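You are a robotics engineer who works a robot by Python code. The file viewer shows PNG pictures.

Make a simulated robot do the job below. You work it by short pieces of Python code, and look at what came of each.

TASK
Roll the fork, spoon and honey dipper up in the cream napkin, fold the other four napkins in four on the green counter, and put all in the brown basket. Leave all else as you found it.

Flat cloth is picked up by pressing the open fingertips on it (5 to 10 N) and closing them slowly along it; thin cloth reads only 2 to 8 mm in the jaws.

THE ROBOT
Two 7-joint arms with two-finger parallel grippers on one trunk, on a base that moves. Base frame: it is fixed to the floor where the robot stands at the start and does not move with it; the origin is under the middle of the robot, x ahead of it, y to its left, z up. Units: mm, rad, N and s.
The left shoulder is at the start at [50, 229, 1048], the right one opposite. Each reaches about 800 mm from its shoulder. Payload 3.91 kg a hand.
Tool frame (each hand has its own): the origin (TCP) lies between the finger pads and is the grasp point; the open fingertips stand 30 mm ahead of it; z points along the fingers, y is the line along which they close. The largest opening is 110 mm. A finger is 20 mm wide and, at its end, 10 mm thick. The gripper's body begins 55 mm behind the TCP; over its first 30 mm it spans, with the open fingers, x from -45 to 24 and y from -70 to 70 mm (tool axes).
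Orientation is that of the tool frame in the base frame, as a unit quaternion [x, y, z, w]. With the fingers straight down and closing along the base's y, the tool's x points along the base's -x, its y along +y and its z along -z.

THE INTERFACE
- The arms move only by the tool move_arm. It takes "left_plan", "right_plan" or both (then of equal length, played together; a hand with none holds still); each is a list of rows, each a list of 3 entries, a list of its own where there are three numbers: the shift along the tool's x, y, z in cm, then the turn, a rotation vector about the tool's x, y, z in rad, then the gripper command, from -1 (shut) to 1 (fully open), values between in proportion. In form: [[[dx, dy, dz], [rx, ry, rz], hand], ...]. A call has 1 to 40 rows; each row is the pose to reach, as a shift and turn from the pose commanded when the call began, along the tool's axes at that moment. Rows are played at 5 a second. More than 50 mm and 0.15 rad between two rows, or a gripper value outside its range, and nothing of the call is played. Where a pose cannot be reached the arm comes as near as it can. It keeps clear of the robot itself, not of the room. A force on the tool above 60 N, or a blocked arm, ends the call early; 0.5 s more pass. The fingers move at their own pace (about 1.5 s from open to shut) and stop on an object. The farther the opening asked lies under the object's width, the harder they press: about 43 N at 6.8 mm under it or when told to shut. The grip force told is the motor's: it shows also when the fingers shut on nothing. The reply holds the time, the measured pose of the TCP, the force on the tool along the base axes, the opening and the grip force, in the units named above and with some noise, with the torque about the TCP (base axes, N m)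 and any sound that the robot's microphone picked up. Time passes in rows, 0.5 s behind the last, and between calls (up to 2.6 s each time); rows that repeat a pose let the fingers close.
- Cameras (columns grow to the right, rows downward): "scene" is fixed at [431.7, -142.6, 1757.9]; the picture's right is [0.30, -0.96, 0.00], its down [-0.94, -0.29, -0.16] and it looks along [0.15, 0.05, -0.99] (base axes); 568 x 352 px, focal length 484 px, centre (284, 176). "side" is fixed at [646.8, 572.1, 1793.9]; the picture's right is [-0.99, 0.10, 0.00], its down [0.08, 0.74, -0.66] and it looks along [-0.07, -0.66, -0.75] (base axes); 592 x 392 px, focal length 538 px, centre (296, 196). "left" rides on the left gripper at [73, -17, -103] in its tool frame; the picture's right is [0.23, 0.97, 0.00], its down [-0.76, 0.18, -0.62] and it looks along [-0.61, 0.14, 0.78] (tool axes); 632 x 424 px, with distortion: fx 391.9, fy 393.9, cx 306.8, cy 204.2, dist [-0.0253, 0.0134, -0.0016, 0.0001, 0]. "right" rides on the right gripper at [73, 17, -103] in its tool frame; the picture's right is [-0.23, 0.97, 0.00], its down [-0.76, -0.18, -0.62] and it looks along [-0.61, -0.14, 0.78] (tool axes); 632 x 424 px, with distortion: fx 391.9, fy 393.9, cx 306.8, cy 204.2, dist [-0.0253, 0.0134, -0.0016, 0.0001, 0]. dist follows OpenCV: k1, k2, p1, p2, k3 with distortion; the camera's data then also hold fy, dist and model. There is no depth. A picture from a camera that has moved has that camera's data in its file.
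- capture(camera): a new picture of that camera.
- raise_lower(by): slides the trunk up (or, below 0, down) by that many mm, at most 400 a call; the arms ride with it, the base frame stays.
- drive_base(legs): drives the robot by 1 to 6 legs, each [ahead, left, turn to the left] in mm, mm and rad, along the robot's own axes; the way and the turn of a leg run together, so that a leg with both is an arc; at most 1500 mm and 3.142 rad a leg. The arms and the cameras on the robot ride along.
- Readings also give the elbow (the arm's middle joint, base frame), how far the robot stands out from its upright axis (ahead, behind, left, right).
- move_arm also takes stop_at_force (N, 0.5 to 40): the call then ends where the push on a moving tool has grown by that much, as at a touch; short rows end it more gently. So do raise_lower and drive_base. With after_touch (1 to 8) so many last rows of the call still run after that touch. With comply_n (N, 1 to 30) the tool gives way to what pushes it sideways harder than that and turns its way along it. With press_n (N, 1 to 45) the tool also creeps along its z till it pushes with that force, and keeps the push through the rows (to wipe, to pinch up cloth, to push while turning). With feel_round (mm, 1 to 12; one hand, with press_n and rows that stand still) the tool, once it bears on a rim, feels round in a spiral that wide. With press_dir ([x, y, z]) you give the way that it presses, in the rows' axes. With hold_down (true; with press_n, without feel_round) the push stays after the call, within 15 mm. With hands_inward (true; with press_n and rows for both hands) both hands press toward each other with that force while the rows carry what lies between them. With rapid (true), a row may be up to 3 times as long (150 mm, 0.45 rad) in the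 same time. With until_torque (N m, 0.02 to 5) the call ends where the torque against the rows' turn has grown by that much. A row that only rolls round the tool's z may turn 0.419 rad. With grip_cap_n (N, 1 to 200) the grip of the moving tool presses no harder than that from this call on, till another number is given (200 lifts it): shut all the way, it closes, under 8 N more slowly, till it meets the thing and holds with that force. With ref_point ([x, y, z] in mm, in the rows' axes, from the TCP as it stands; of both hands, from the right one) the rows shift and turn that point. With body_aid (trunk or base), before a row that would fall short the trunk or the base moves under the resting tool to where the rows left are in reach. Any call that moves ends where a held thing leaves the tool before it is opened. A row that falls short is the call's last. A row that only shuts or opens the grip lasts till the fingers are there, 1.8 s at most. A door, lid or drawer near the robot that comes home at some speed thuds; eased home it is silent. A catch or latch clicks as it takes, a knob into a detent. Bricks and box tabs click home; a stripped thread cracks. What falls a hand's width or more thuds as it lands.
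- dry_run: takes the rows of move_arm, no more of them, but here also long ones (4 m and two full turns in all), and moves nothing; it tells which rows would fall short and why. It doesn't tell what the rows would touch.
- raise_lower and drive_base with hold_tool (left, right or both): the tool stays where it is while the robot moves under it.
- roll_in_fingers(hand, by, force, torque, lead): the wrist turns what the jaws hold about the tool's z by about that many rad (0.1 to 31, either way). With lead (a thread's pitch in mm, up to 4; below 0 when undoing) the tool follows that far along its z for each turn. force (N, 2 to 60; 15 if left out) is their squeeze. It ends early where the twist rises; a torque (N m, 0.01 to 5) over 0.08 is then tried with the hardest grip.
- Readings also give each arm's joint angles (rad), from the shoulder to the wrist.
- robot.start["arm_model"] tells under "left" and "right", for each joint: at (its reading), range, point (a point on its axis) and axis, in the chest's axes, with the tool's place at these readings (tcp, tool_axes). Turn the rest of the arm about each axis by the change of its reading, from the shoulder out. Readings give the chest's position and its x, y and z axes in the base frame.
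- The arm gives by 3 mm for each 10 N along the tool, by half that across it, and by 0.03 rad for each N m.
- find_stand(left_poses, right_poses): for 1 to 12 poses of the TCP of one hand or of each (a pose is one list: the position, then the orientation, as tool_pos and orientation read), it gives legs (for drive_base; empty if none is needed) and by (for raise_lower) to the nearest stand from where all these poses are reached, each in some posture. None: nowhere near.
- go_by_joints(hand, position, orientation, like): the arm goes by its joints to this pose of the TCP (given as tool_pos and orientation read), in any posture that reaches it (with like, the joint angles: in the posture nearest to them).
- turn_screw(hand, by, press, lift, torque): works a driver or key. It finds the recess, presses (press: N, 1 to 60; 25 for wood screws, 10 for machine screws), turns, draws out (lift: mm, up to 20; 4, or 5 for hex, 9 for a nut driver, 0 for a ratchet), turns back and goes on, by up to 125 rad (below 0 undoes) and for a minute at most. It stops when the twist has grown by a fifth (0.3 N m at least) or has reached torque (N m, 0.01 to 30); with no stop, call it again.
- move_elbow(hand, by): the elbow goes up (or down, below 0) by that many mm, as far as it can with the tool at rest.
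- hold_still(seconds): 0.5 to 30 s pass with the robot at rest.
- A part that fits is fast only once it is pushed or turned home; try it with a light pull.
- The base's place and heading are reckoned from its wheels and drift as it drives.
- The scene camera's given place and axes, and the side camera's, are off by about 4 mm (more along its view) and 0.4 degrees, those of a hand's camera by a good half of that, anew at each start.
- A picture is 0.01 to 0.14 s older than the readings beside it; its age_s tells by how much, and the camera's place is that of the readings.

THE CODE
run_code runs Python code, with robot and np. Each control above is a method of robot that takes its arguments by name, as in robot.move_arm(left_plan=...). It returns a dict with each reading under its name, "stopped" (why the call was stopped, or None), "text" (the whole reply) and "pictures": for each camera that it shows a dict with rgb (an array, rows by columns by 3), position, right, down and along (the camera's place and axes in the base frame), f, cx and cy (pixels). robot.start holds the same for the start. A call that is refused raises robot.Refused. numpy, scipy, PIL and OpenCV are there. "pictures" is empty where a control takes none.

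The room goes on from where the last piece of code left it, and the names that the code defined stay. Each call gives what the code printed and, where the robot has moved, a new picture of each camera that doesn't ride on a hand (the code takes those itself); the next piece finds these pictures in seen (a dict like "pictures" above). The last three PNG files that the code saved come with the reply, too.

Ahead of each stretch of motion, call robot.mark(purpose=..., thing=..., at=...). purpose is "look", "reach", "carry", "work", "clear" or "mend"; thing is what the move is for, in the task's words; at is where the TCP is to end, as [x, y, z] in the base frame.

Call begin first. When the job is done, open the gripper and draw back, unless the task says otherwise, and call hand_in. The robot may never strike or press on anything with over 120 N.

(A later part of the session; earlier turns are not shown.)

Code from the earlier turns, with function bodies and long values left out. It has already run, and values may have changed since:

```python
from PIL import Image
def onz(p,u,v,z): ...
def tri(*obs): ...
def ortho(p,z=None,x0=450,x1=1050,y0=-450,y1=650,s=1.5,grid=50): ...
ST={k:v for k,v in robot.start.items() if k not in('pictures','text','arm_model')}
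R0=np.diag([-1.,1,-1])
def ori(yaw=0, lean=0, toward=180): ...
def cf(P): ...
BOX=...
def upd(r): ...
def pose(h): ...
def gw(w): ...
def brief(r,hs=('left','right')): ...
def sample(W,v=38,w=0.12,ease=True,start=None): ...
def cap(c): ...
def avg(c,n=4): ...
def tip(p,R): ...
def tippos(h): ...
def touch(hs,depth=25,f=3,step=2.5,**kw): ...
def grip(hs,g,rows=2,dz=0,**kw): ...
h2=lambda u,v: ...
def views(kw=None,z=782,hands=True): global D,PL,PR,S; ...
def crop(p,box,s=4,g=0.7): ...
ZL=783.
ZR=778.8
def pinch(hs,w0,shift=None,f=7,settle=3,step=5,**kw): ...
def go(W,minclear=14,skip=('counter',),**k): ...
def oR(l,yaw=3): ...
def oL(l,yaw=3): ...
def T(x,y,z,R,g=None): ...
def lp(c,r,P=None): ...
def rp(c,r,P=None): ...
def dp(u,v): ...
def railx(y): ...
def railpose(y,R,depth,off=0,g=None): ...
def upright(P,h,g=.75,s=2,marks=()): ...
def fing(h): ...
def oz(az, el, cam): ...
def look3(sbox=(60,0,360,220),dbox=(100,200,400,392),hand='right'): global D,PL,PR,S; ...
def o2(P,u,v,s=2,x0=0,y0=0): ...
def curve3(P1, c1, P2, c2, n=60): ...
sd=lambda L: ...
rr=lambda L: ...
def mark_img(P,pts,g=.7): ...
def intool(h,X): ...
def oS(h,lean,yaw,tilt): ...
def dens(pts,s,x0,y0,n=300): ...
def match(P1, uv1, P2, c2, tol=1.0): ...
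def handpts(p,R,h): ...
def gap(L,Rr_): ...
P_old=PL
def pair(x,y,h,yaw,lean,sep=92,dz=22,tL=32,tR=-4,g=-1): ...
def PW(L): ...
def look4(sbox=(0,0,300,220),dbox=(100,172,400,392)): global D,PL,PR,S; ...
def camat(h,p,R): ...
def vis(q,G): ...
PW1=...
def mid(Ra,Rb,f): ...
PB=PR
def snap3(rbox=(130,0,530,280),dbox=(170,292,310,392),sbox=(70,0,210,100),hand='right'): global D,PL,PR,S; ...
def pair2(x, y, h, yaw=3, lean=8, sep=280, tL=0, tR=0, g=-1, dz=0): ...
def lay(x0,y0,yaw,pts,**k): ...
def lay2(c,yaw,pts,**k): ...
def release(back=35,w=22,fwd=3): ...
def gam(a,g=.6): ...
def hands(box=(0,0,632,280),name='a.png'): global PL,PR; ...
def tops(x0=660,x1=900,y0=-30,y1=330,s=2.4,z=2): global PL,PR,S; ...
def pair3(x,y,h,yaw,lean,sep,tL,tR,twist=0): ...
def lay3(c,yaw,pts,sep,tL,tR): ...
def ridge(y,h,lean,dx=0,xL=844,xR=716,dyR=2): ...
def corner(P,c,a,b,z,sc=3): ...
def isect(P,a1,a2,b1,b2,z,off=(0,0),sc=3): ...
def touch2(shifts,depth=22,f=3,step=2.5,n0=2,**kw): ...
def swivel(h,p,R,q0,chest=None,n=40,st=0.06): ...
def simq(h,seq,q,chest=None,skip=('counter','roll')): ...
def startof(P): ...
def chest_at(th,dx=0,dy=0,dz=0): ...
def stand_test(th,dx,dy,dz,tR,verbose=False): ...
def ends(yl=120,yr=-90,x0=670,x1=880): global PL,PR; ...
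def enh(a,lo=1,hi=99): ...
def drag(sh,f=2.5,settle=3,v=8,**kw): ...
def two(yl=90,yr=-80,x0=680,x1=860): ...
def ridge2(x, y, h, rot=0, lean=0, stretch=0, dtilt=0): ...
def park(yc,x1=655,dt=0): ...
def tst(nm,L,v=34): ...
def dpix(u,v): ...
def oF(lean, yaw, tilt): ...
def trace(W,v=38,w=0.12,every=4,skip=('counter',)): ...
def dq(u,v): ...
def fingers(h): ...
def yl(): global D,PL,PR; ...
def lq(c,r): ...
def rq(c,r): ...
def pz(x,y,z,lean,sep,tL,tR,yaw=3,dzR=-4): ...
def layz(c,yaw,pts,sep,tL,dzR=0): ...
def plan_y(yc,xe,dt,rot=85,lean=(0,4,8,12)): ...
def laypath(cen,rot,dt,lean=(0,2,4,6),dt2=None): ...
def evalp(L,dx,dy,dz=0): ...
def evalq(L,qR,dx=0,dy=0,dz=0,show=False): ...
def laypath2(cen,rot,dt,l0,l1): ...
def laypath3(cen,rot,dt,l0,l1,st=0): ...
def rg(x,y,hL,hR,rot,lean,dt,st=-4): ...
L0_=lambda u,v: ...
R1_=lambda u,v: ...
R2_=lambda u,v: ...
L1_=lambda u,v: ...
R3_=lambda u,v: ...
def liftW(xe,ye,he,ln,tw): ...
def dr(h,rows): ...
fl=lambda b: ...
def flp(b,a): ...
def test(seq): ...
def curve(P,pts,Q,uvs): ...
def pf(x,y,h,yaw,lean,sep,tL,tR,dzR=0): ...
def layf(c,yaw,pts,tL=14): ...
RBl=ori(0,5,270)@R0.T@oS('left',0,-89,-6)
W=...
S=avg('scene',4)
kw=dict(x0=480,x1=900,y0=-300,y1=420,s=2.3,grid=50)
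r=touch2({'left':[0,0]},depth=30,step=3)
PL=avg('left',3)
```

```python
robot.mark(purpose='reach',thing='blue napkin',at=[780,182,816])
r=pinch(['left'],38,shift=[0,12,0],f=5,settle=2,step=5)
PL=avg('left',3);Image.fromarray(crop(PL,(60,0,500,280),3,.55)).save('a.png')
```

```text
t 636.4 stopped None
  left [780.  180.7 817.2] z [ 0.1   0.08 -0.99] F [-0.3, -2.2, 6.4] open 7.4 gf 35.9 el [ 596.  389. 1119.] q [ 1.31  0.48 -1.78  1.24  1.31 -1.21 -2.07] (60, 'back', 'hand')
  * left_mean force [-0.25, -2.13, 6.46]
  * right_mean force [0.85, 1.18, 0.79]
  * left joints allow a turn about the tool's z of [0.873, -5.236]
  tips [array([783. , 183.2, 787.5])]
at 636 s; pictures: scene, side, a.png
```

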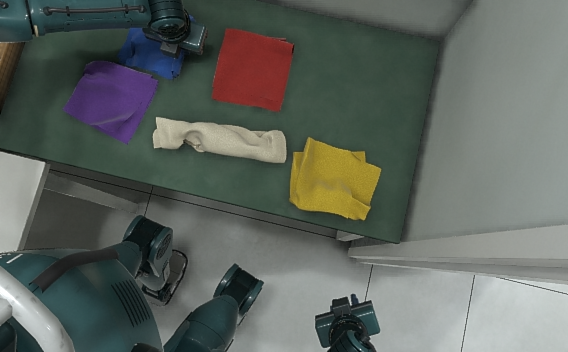

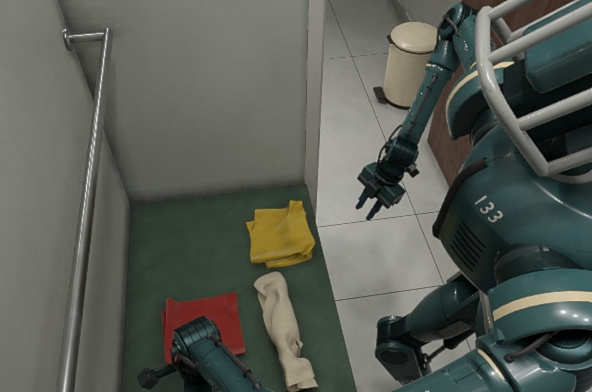

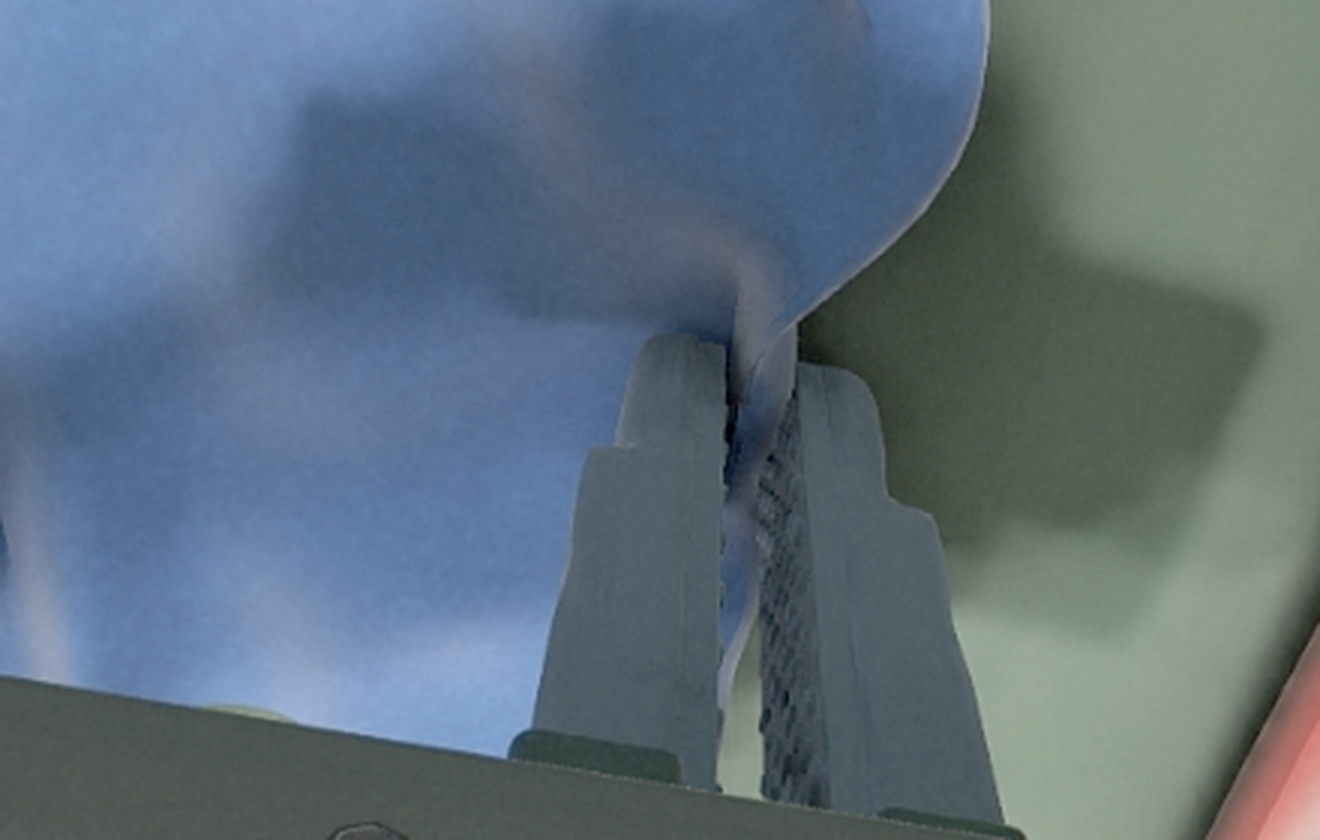

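```python
robot.mark(purpose='carry',thing='blue napkin',at=[770,400,975])
R1=oS('left',0,-89,-8)
W={'left':[T(783,190,ZL+45,RBl,-1),T(782,228,ZL+112,RBl,-1),T(778,300,ZL+158,R1,-1),T(772,395,ZL+162,R1,-1)]}
r=go(W,v=26,minclear=15)
PL=cap('left');S=avg('scene',3);D=avg('side',2)
Image.fromarray(gam(PL['rgb'])).save('a.png');Image.fromarray(crop(S,(0,0,200,150),5,.6)).save('b.png')
```

```text
t 639.6 stopped None
  left [767.1 395.5 972.5] z [ 0.14  0.01 -0.99] F [-0.5, -0.1, 0.0] open 2.8 gf 17.6 el [ 494.  565. 1190.] q [ 1.56  1.17 -1.66  1.65  1.46 -1.36 -2.44] (65, 'back', 'hand')
  * left joints allow a turn about the tool's z of [0.524, -5.411]
at 640 s; pictures: scene, side, a.png, b.png
```

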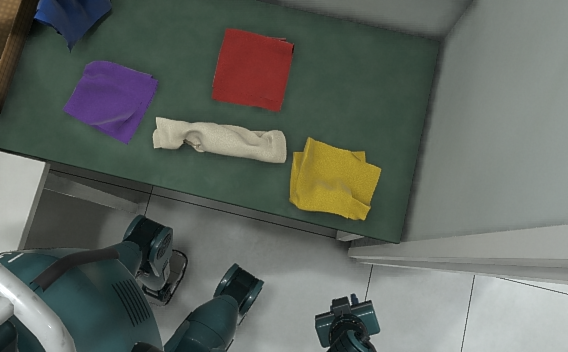

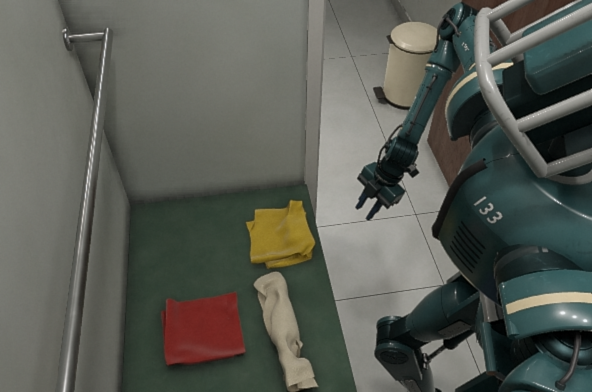

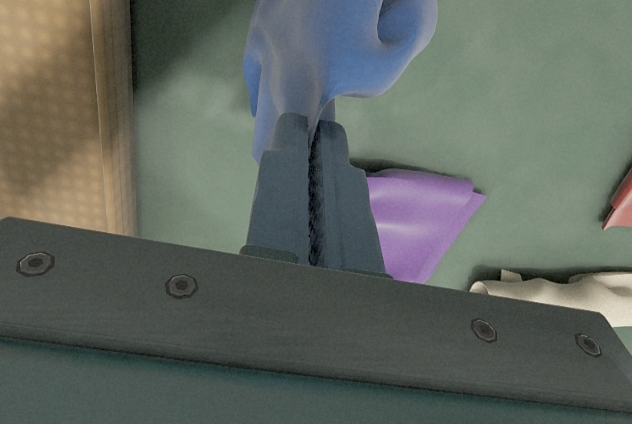

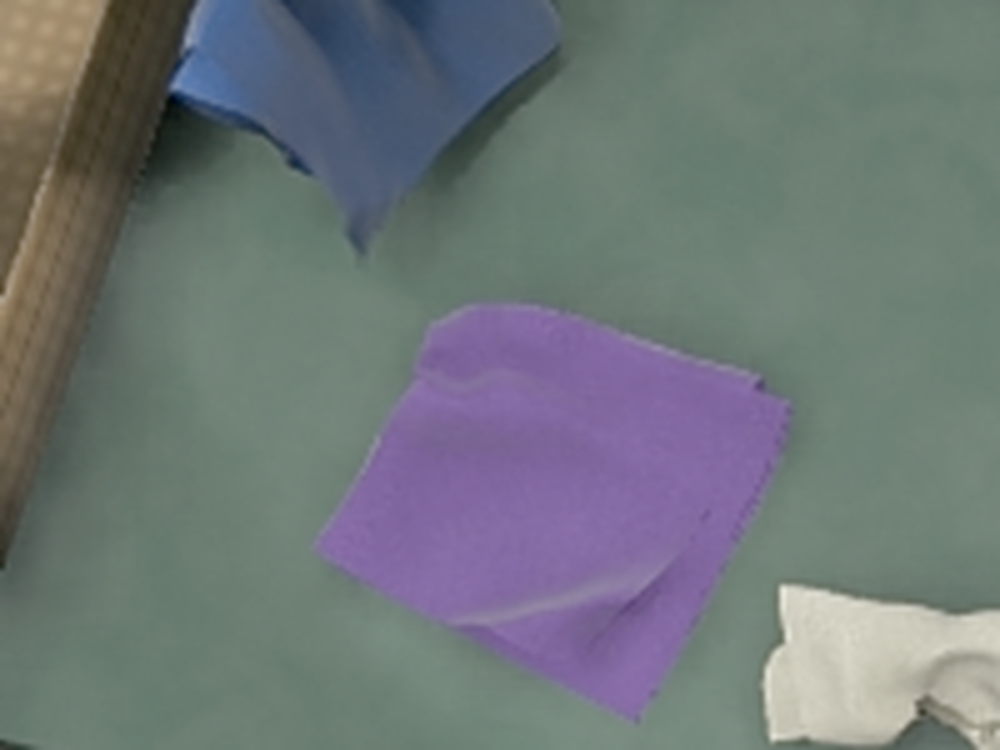

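```python
print(tippos('left').round())
print('near top',tri((S,35,19.5),(PL,256,160)),tri((S,35,19.5),(PL,253,115)))
print('near low',onz(S,72,51,790).round(),'far low',onz(S,111,9,790).round())
print('rim',[onz(PL,*uv,838).round() for uv in ((90,0),(103,0),(106,228),(118,228))],'foot',[onz(PL,*uv,783).round() for uv in ((131,0),(137,230))])
print('scene rim',[onz(S,*uv,838).round() for uv in ((20,0),(0,58),(27,0),(0,78))],[onz(S,*uv,780).round() for uv in ((39,0),(0,113))])
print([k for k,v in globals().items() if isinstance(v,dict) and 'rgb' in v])
Image.fromarray(crop(PL,(200,0,470,200),4,.55)).save('a.png')
```

```text
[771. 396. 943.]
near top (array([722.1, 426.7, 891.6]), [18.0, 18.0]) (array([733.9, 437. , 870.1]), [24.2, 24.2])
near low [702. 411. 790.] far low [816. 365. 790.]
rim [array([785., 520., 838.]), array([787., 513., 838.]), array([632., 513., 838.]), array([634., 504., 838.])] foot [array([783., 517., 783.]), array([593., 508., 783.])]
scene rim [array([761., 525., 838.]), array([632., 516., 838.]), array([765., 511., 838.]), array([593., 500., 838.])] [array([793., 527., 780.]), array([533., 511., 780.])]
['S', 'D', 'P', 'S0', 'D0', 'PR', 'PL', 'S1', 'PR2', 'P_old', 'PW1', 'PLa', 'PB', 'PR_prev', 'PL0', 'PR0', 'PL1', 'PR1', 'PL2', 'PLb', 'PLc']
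at 640 s; pictures: a.png
```

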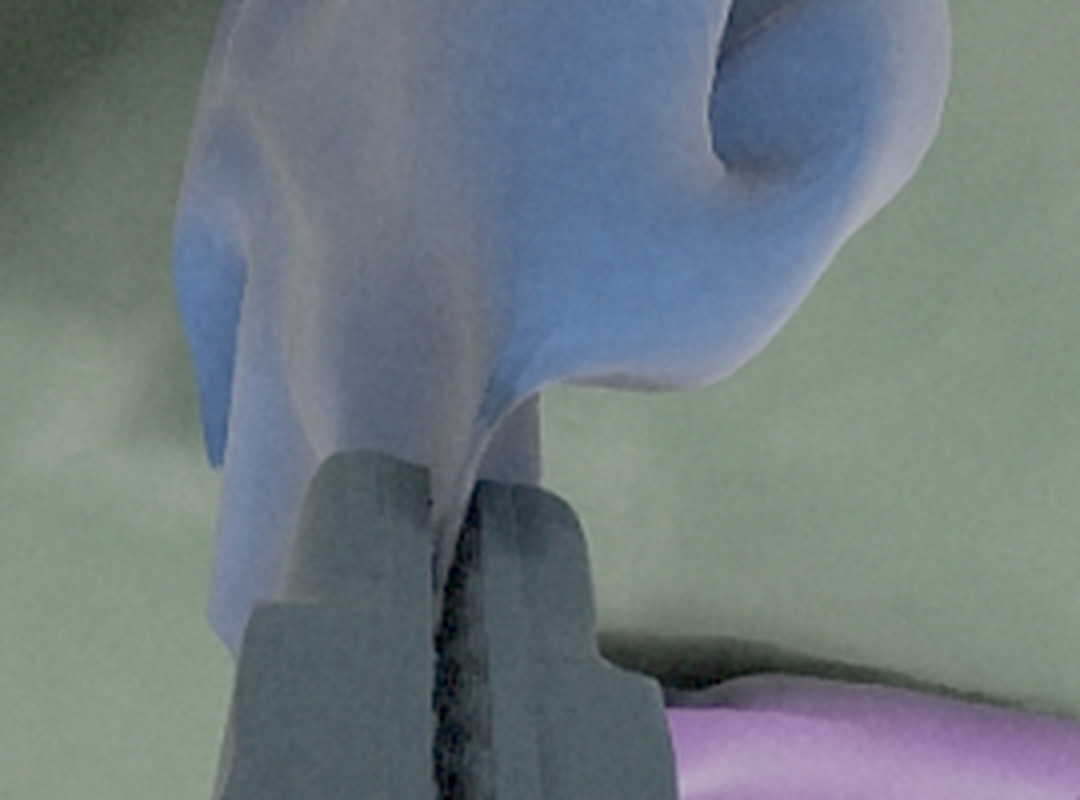

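```python
def oB(yaw,back,side):  # left hand, closing along y for yaw -90; wrist leans `back` toward the robot (-x) and `side` toward -y
    return ori(0,side,270)@R0.T@ori(0,back,180)@R0.T@oS('left',0,yaw,0)
SK=('counter','basket','roll')
for nm,x,b,s in (('back',772,28,12),('back2',772,32,20),('front',600,5,5),('front2',600,10,12)):
    W={'left':[T(772 if x>700 else 660,470,ZL+140,oB(-89,10,0),-1),T(x,560,ZL+112,oB(-89,b*.6,0),-1),T(x,680,ZL+45,oB(-88,b*.8,s*.5),-1),T(x,815,ZL+22,oB(-87,b,s),-1)]}
    S_=sample(W)['left'];print(nm)
    for dz in (0,-100):
        q,o=simq('left',S_,np.array(ST['left_joint angles']),chest_at(-0.2,0,0,dz),SK);print('  ',dz,q.round(2),o)
    print('  ',dr('left',S_))
```

```text
back
   0 [ 0.87  1.02 -0.61  0.08  1.51 -0.81 -2.98] {'clear': (65, 'back', 'hand', 0), 'ikerr': 241.8, 'lim': (0.02, 7, 6), 'el': [494.0, 544.0, 1095.0]}
   -100 [ 0.72  1.34 -0.74  0.64  1.59 -0.91 -2.98] {'clear': (65, 'back', 'hand', 0), 'ikerr': 154.2, 'lim': (0.02, 7, 6), 'el': [428.0, 600.0, 1040.0]}
   left hand would fall short: row 8, 9, 10, 11, 12, 13, 14 (row 8: joint 7 at its end (1 is at the shoulder); short by 13.0 mm and 0.017 rad; the last pose is in reach with the trunk moved by -50.0 mm; with body_aid the robot looks for a place from which the row
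back2
   0 [ 0.47  1.19 -0.65  0.58  1.57 -0.56 -2.98] {'clear': (65, 'back', 'hand', 0), 'ikerr': 165.8, 'lim': (0.02, 7, 8), 'el': [430.0, 583.0, 1088.0]}
   -100 [ 0.97  1.48 -1.34  0.89  1.7  -0.6  -2.98] {'clear': (65, 'back', 'hand', 0), 'ikerr': 119.1, 'lim': (0.02, 7, 7), 'el': [404.0, 614.0, 1071.0]}
   left hand would fall short: row 10, 11, 12, 13, 14 (row 10: joint 7 at its end (1 is at the shoulder); short by 24.0 mm and 0.035 rad; another posture of the arm reaches the last pose; with body_aid the robot looks for a place from which the rows are in reach)
front
   0 [ 1.07  1.53 -1.86  0.81  2.15 -0.89 -2.98] {'clear': (82, 'back', 'hand', 0), 'ikerr': 157.8, 'lim': (0.02, 7, 9), 'el': [390.0, 618.0, 1173.0]}
   -100 [ 1.89  1.73 -2.06  1.    1.59 -1.28 -2.98] {'clear': (82, 'back', 'hand', 0), 'ikerr': 127.1, 'lim': (0.02, 7, 9), 'el': [336.0, 629.0, 1075.0]}
   left hand would fall short: row 11, 12, 13, 14, 15, 16 (row 11: joint 7 at its end (1 is at the shoulder); short by 35.0 mm and 0.0 rad; another posture of the arm reaches the last pose; with body_aid the robot looks for a place from which the rows are in reac
front2
   0 [ 2.02  1.71 -2.55  1.03  1.73 -0.8  -2.98] {'clear': (82, 'back', 'hand', 0), 'ikerr': 140.2, 'lim': (0.02, 7, 10), 'el': [344.0, 627.0, 1166.0]}
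   -100 [ 1.46  1.82 -1.77  1.21  1.58 -1.05 -2.98] {'clear': (82, 'back', 'hand', 0), 'ikerr': 101.0, 'lim': (0.02, 7, 9), 'el': [307.0, 631.0, 1096.0]}
   left hand would fall short: row 11, 12, 13, 14, 15, 16 (row 11: joint 7 at its end (1 is at the shoulder); short by 8.0 mm and 0.0 rad; another posture of the arm reaches the last pose; with body_aid the robot looks for a place from which the rows are in reach
at 640 s; pictures: scene, side
```

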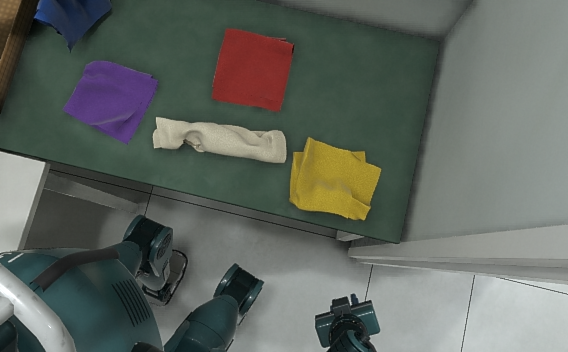

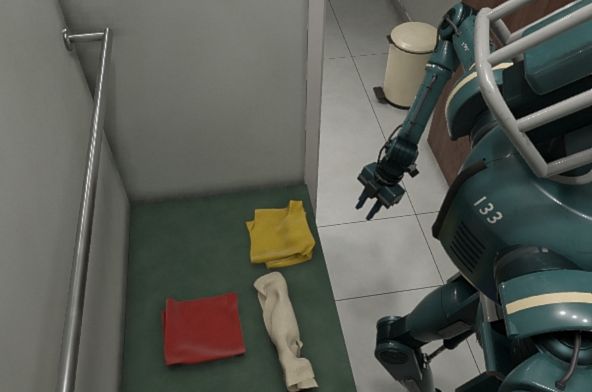

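```python
print(PB['position'],PB['along'],PW1['position'],P_old['position'])
Image.fromarray(np.concatenate([gam(PB['rgb']),gam(PW1['rgb'])],1)).save('a.png')
kw=dict(x0=440,x1=940,y0=450,y1=950,s=1.8,grid=50)
Image.fromarray(np.concatenate([gam(ortho(PB,787,**kw)),gam(ortho(PB,838,**kw))],1)).save('b.png')
```

```text
[ 695.5  -60.8 1018. ] [ 0.1895  0.9795 -0.0675] [ 620.7  374.  1053.6] [ 568.9  246.4 1211.9]
at 640 s; pictures: a.png, b.png
```

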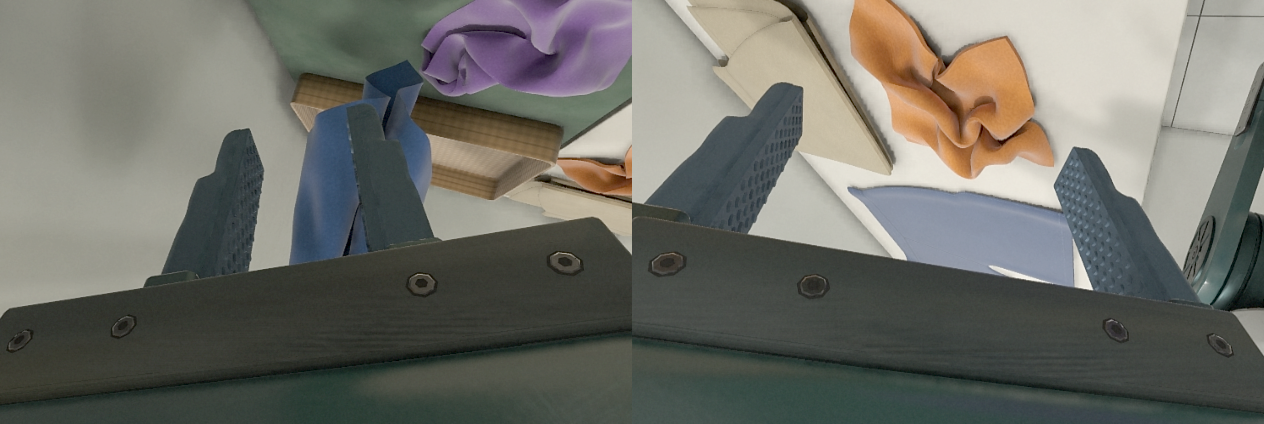

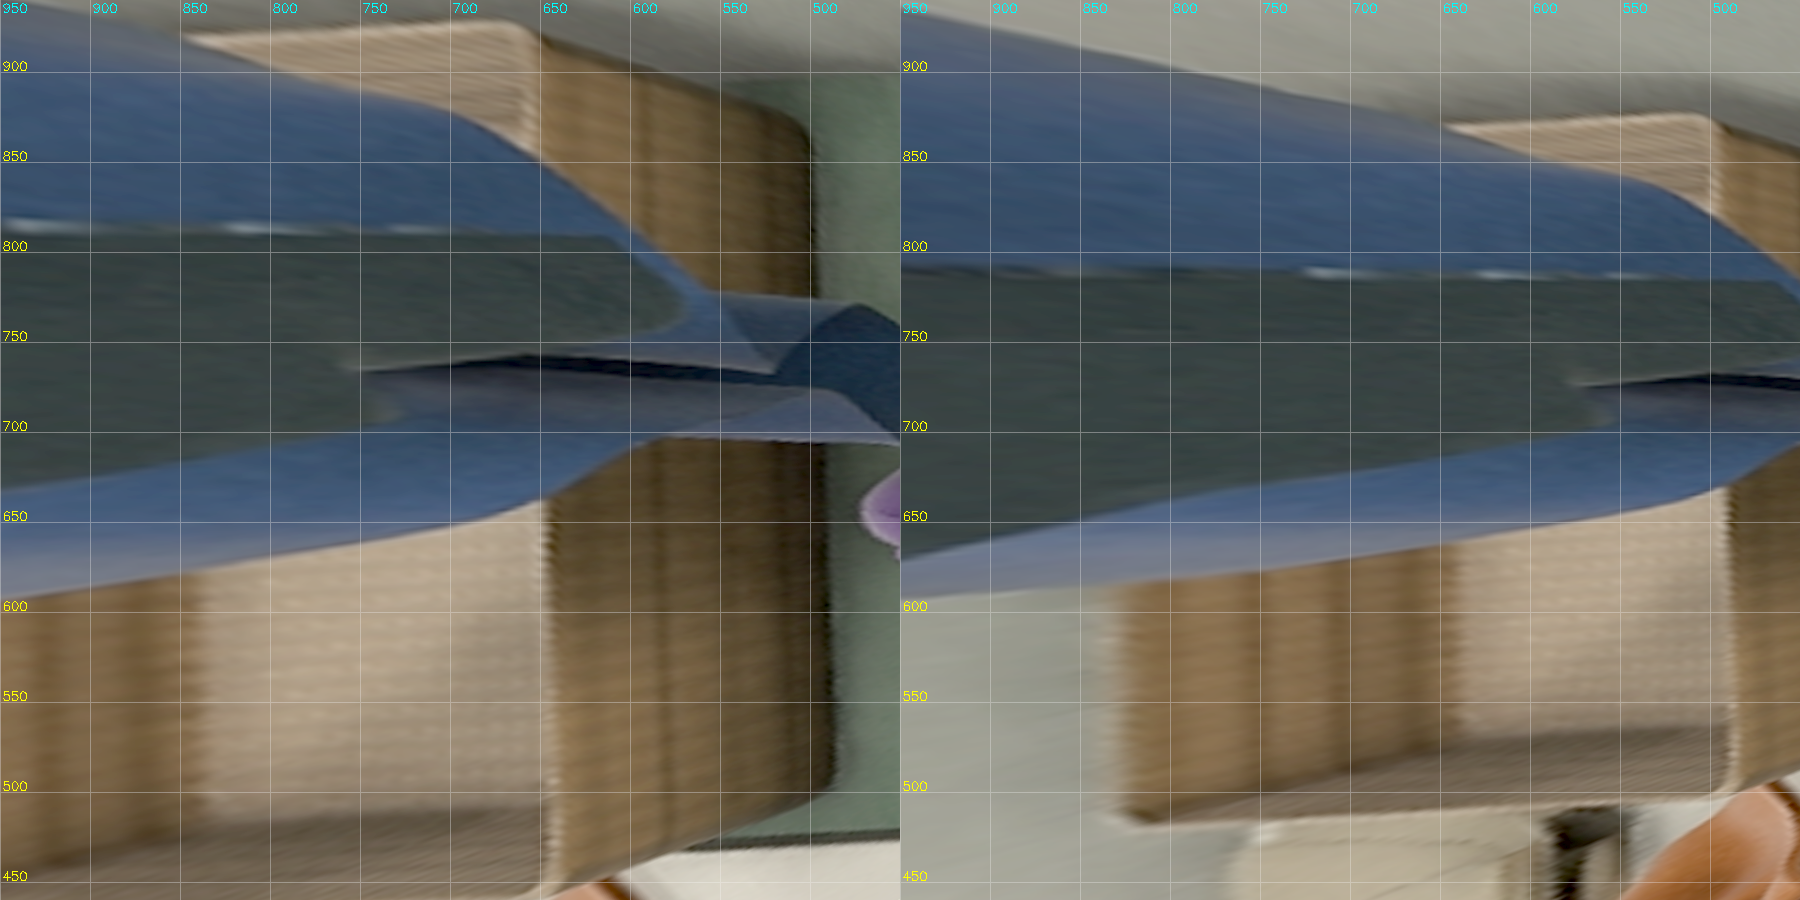

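```python
for z in (770,790): print(z,[onz(PW1,u-632,v,z).round() for u,v in ((667,2),(716,70),(800,158),(888,258))],[onz(PW1,u-632,v,z).round() for u,v in ((1187,2),(1146,280))])
Image.fromarray(crop(PB,(270,50,632,250),5,.55)).save('a.png')
print([onz(PB,*uv,790).round() for uv in ((515,200),(560,213),(620,232))])
```

```text
770 [array([ 408., 1042.,  770.]), array([ 281., 1070.,  770.]), array([  46., 1036.,  770.]), array([-462., 1012.,  770.])] [array([440., 378., 770.]), array([ -7., 324., 770.])]
790 [array([423., 995., 790.]), array([ 305., 1021.,  790.]), array([ 86., 989., 790.]), array([-385.,  967.,  790.])] [array([453., 378., 790.]), array([ 37., 328., 790.])]
[array([389., 985., 790.]), array([275., 999., 790.]), array([ 114., 1037.,  790.])]
at 640 s; pictures: a.png
```

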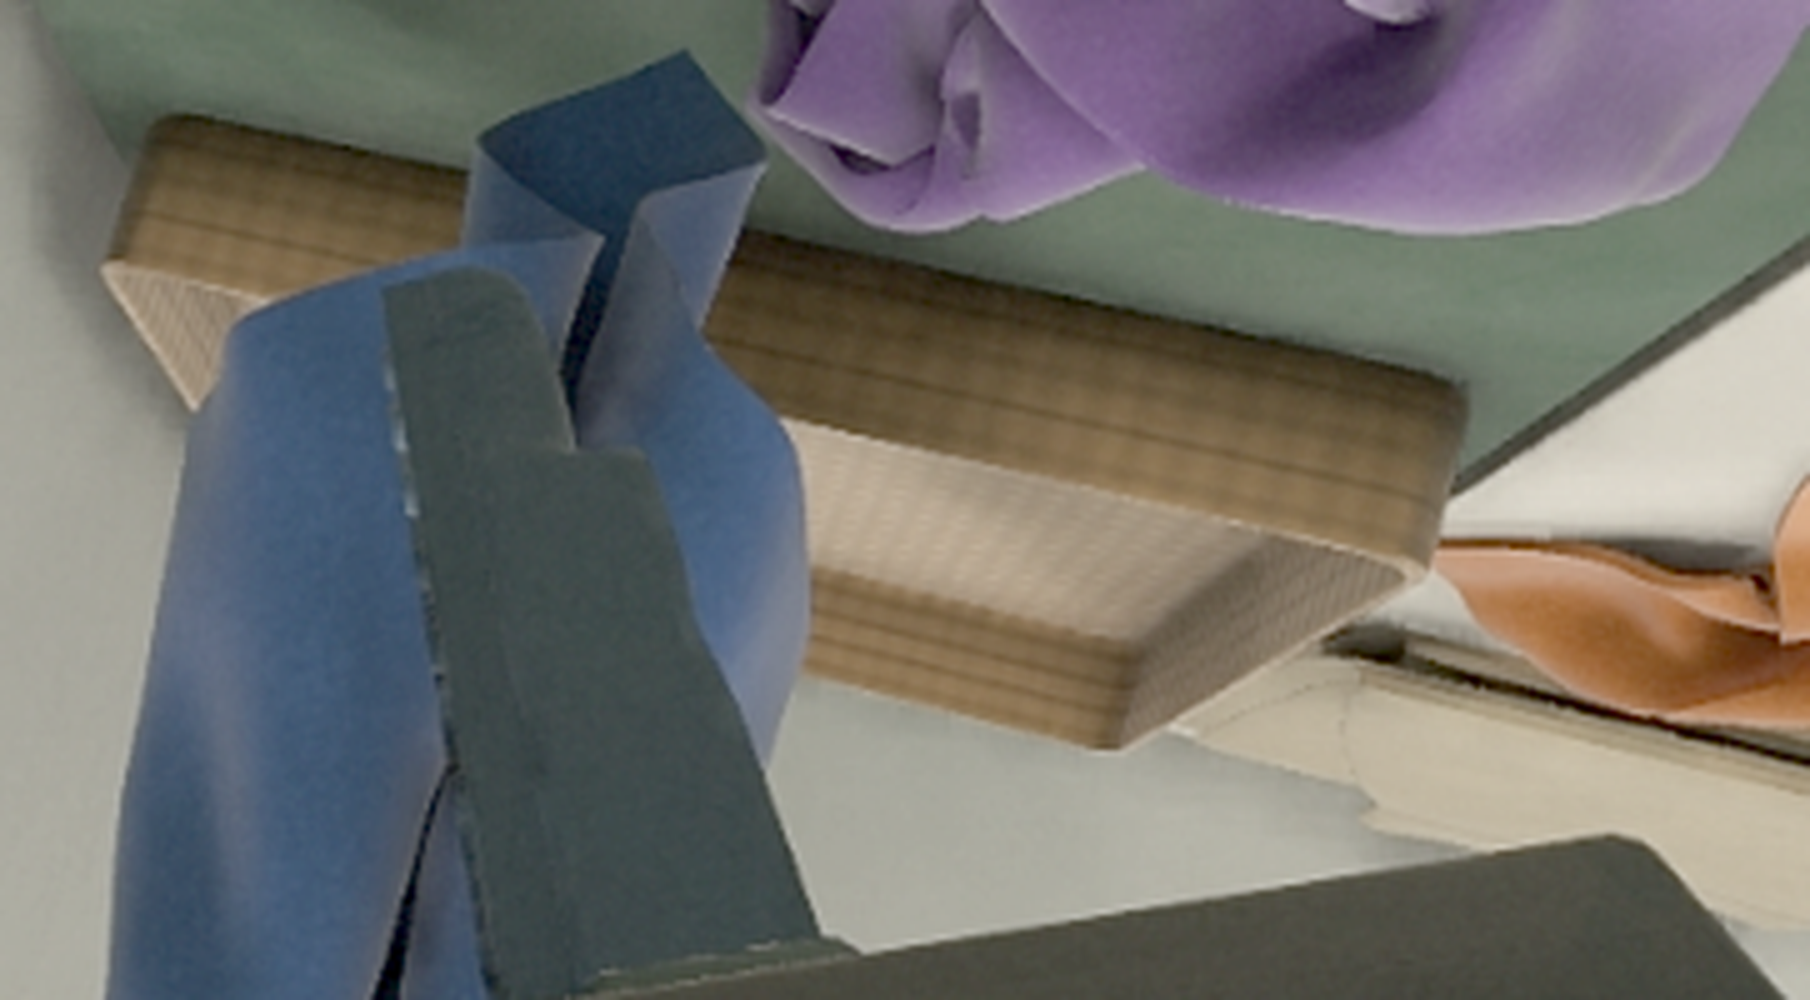

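```python
BOX['left']=([-400,930,0],[1200,1500,2500])
robot.mark(purpose='carry',thing='blue napkin',at=[760,650,1035])
W={'left':[T(768,450,ZL+218,oB(-80,10,0),-1),T(765,560,ZL+230,oB(-68,14,3),-1),T(770,660,ZL+228,oB(-55,18,6),-1)]}
trace(W,v=34,every=3)
r=go(W,v=34,minclear=15)
PK=avg('left',2);PL=PK
Image.fromarray(gam(PL['rgb'])).save('a.png')
kw=dict(x0=440,x1=940,y0=450,y1=950,s=1.8,grid=50)
Image.fromarray(np.concatenate([gam(ortho(PK,787,**kw)),gam(ortho(PK,840,**kw))],1)).save('b.png')
```

```text
left 2 0 [ 1.66  1.3  -1.6   1.63  1.51 -1.47 -2.42] [ 461.  588. 1202.] (69, 'back', 'hand')
    left 5 0 [ 1.68  1.45 -1.59  1.53  1.47 -1.44 -2.49] [ 420.  608. 1200.] (76, 'back', 'hand')
    left 8 0 [ 1.67  1.5  -1.59  1.33  1.46 -1.34 -2.54] [ 403.  615. 1197.] (80, 'back', 'hand')
    left 9 0 [ 1.66  1.51 -1.59  1.29  1.46 -1.33 -2.55] [ 403.  615. 1197.] (80, 'back', 'hand')
  worst (67, 'back', 'hand', 0)
every row is in reach
t 642.7 stopped None
  left [ 759.6  657.9 1039.7] z [ 0.31  0.1  -0.95] F [-0.8, 0.1, 0.1] open 2.8 gf 17.7 el [ 402.  615. 1197.] q [ 1.6   1.51 -1.52  1.3   1.45 -1.33 -2.55] (81, 'back', 'hand')
  * left joints allow a turn about the tool's z of [0.349, -5.411]
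at 643 s; pictures: scene, side, a.png, b.png
```

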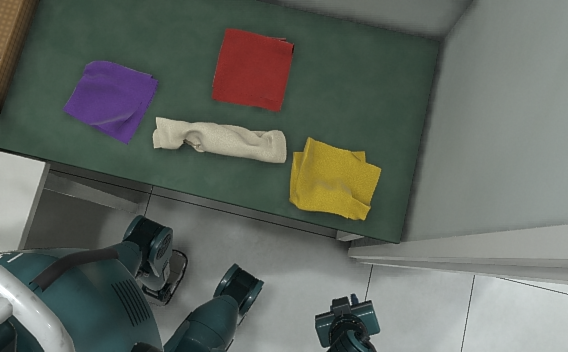

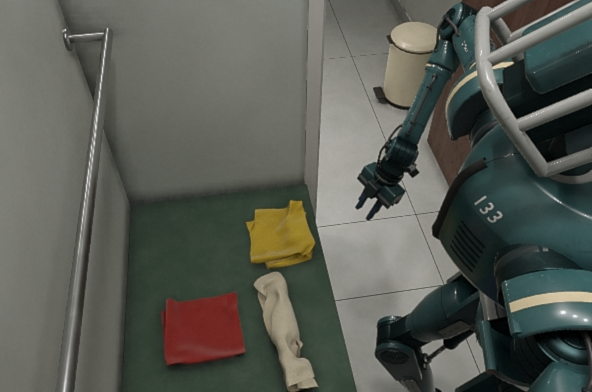

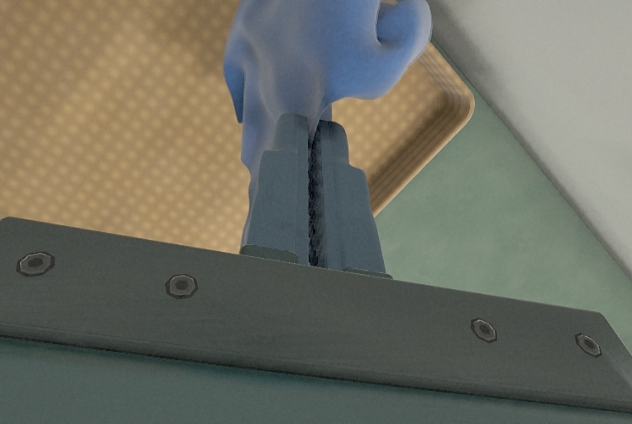

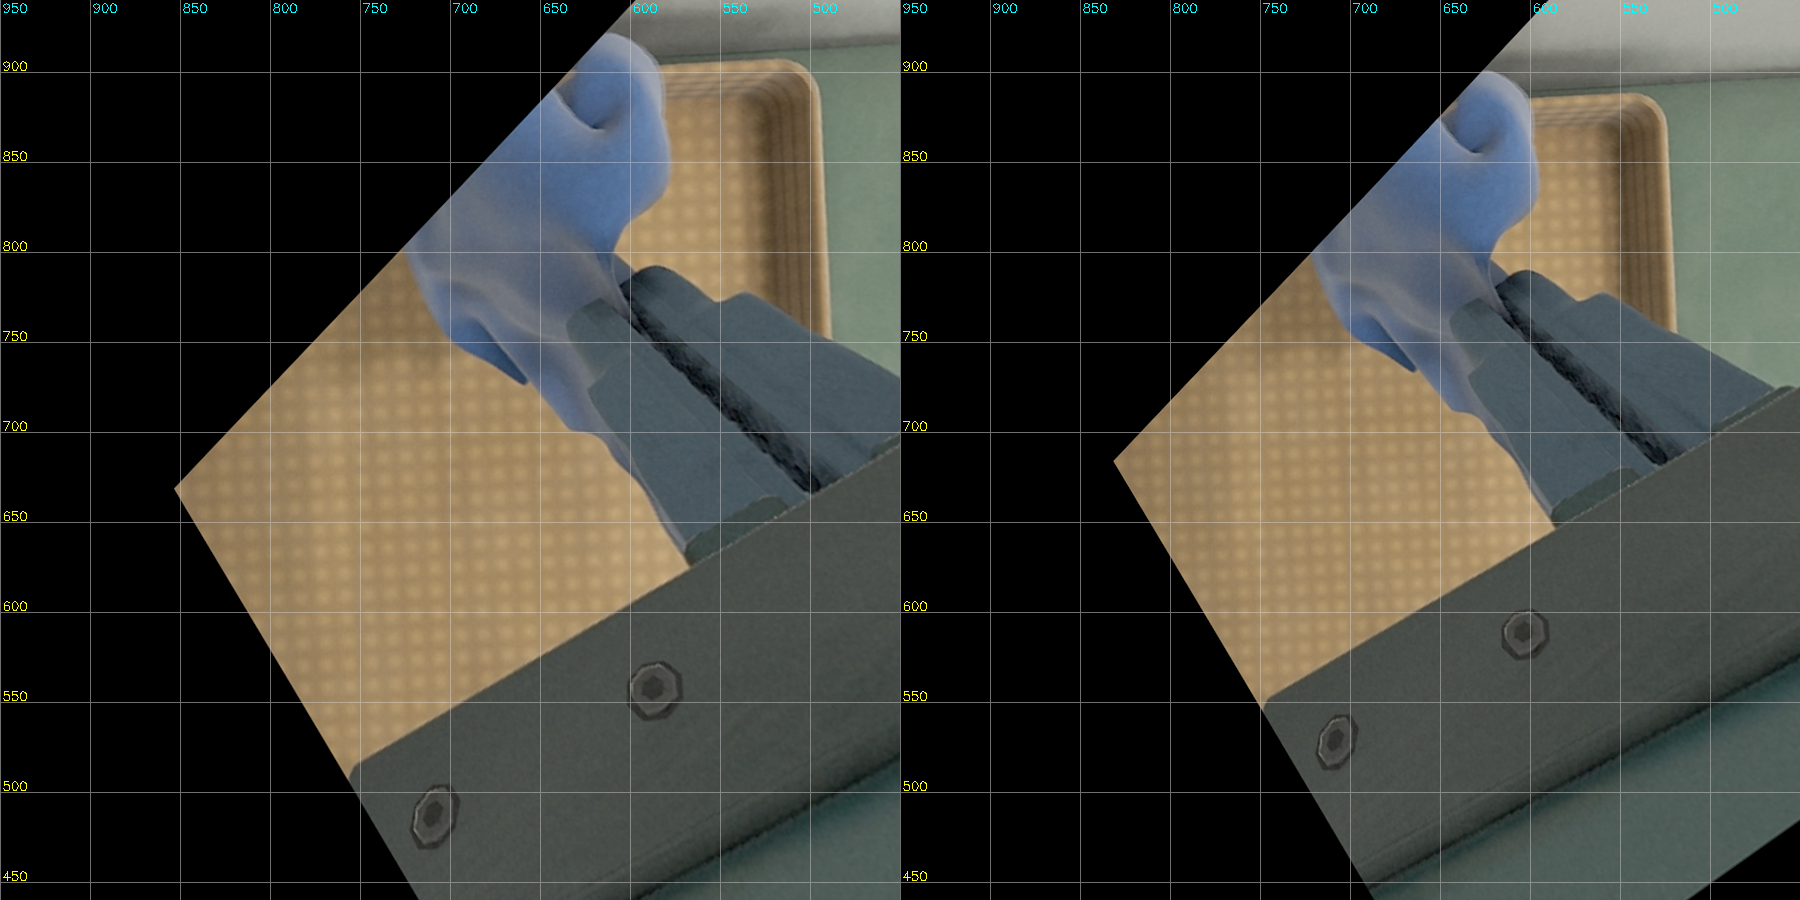

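```python
WA=[T(800,735,ZL+215,oB(-25,26,8),-1),T(832,778,ZL+185,oB(3,32,8),-1)]
WB=[T(838,779,ZL+172,oB(3,33,8),-1),T(823,778,ZL+150,oB(3,34,8),-1),T(787,776,ZL+128,oB(3,34,7),-1),T(748,774,ZL+99,oB(3,33,6),-1),T(708,772,ZL+60,oB(3,31,5),-1),T(676,770,ZL+21,oB(3,28,4),-1)]
trace({'left':WA+WB},v=30,every=3,skip=SK)
robot.mark(purpose='carry',thing='blue napkin',at=[816,774,993])
r=go({'left':WA},v=30,minclear=15,skip=SK)
PL=avg('left',2)
Image.fromarray(gam(PL['rgb'])).save('a.png')
Image.fromarray(np.concatenate([gam(ortho(PL,787,**kw)),gam(ortho(PL,840,**kw))],1)).save('b.png')
```

```text
left 2 0 [ 1.58  1.48 -1.53  1.12  1.51 -1.2  -2.43] [ 409.  613. 1196.] (80, 'back', 'hand')
    left 5 0 [ 1.53  1.42 -1.54  0.88  1.62 -1.06 -2.27] [ 429.  605. 1192.] (61, 'back', 'hand')
    left 8 0 [ 1.43  1.28 -1.53  0.56  1.83 -0.95 -2.17] [ 465.  585. 1180.] (47, 'back', 'hand')
    left 11 0 [ 1.17  1.46 -1.53  0.84  2.02 -0.7  -2.14] [ 413.  611. 1175.] (95, 'back', 'hand')
    left 14 0 [ 1.01  1.59 -1.65  1.03  2.27 -0.53 -2.24] [ 375.  623. 1186.] (109, 'left', 'hand')
    left 17 0 [ 0.92  1.58 -1.76  1.04  2.51 -0.46 -2.4 ] [ 376.  623. 1181.] (107, 'left', 'hand')
  worst (45, 'back', 'hand', 9)
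every row is in reach
t 646.1 stopped None
  left [816.4 774.1 992.4] z [ 0.53  0.12 -0.84] F [-1.5, 0.7, 0.0] open 2.8 gf 17.4 el [ 469.  583. 1181.] q [ 1.45  1.27 -1.6   0.54  1.89 -0.93 -2.17] (45, 'back', 'hand')
  * left joints allow a turn about the tool's z of [0.698, -5.236]
at 646 s; pictures: scene, side, a.png, b.png
```

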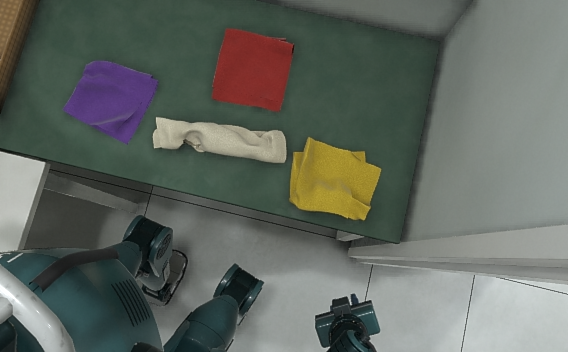

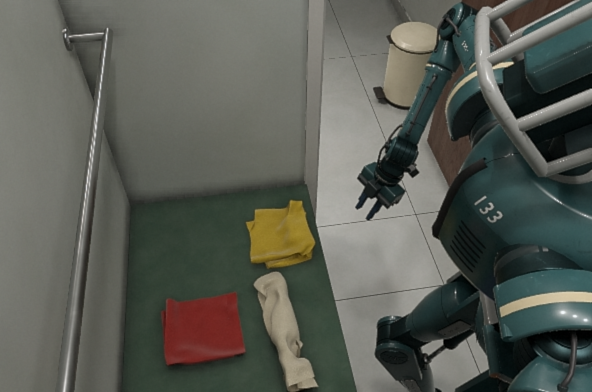

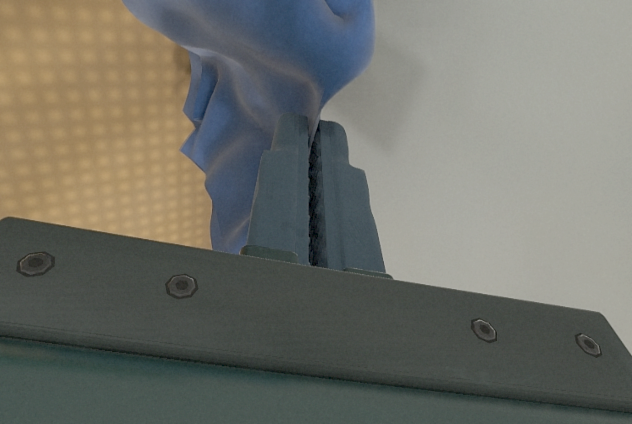

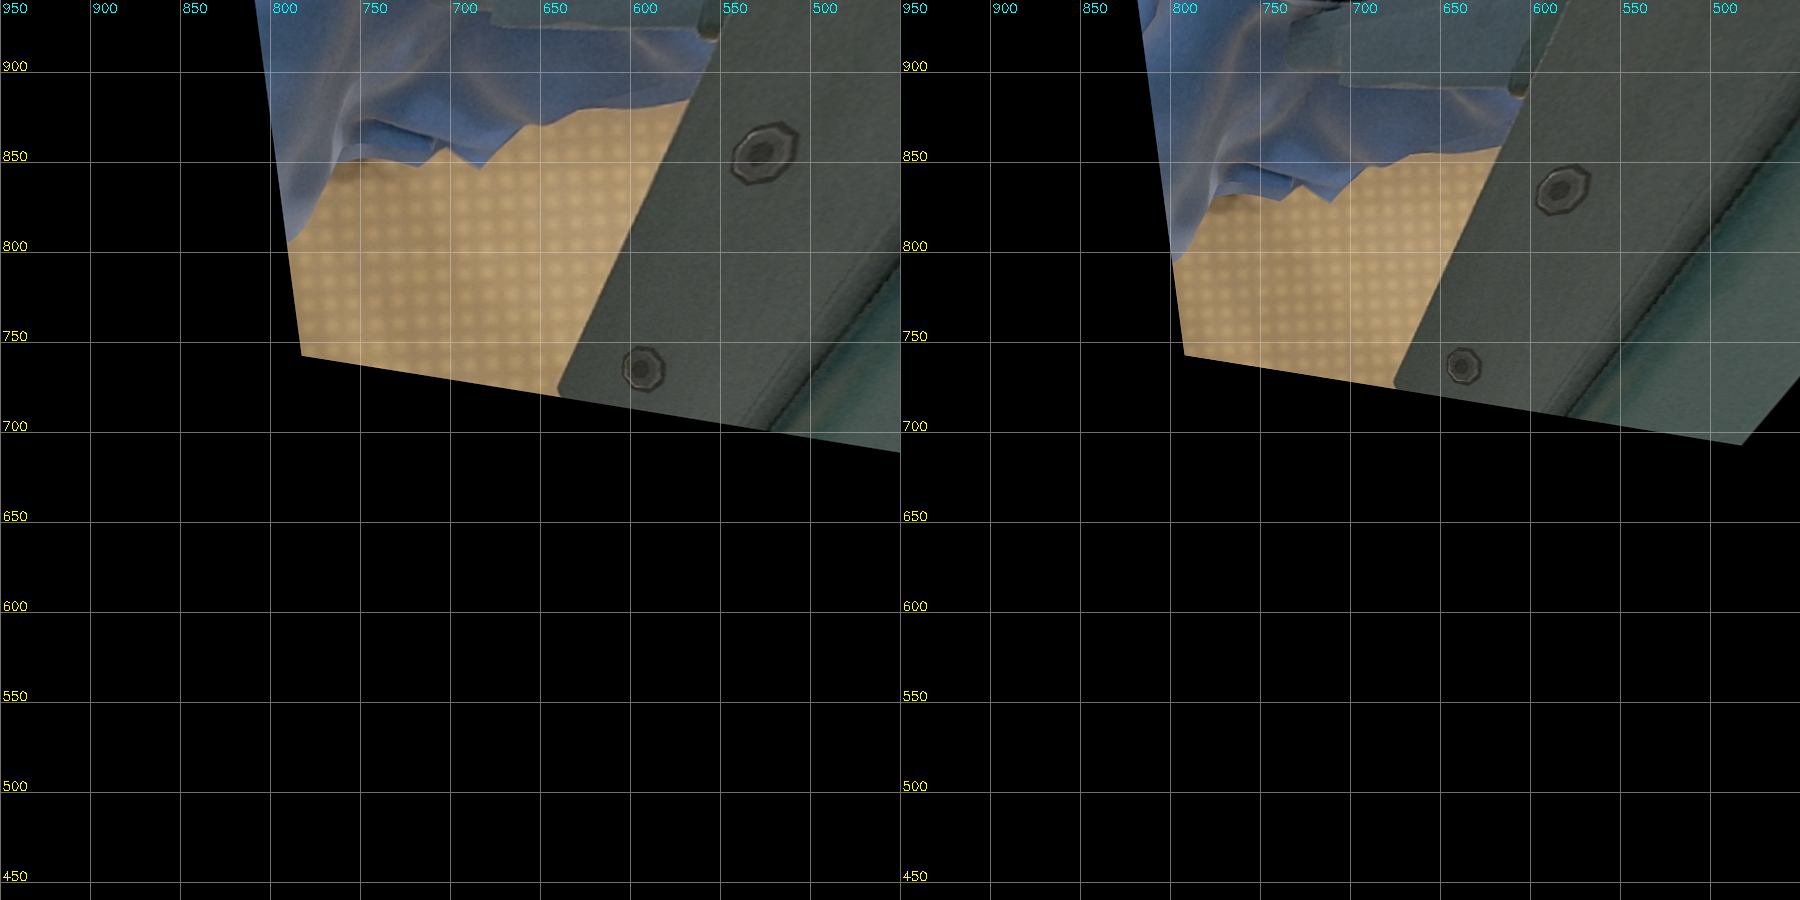

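```python
robot.mark(purpose='carry',thing='blue napkin',at=[735,768,920])
WB1=[T(830,779,ZL+168,oB(0,37,10),-1),T(797,780,ZL+140,oB(-2,40,13),-1),T(755,780,ZL+112,oB(-2,40,16),-1)]
r=go({'left':WB1},v=[20,42,42],minclear=15,skip=SK,ease=False)
PL=avg('left',2)
Image.fromarray(gam(PL['rgb'])).save('a.png')
kw2=dict(x0=640,x1=920,y0=640,y1=920,s=3,grid=25)
Image.fromarray(gam(ortho(PL,790,**kw2))).save('b.png')
```

```text
t 647.9 stopped None
  left [735.1 773.  917.3] z [ 0.64  0.21 -0.74] F [-1.6, 0.8, 0.3] open 2.8 gf 17.3 el [ 367.  625. 1191.] q [ 1.14  1.62 -1.69  1.15  1.89 -0.35 -2.09] (21, 'basket', 'hand')
  * left joints allow a turn about the tool's z of [0.873, -5.061]
at 648 s; pictures: scene, side, a.png, b.png
```

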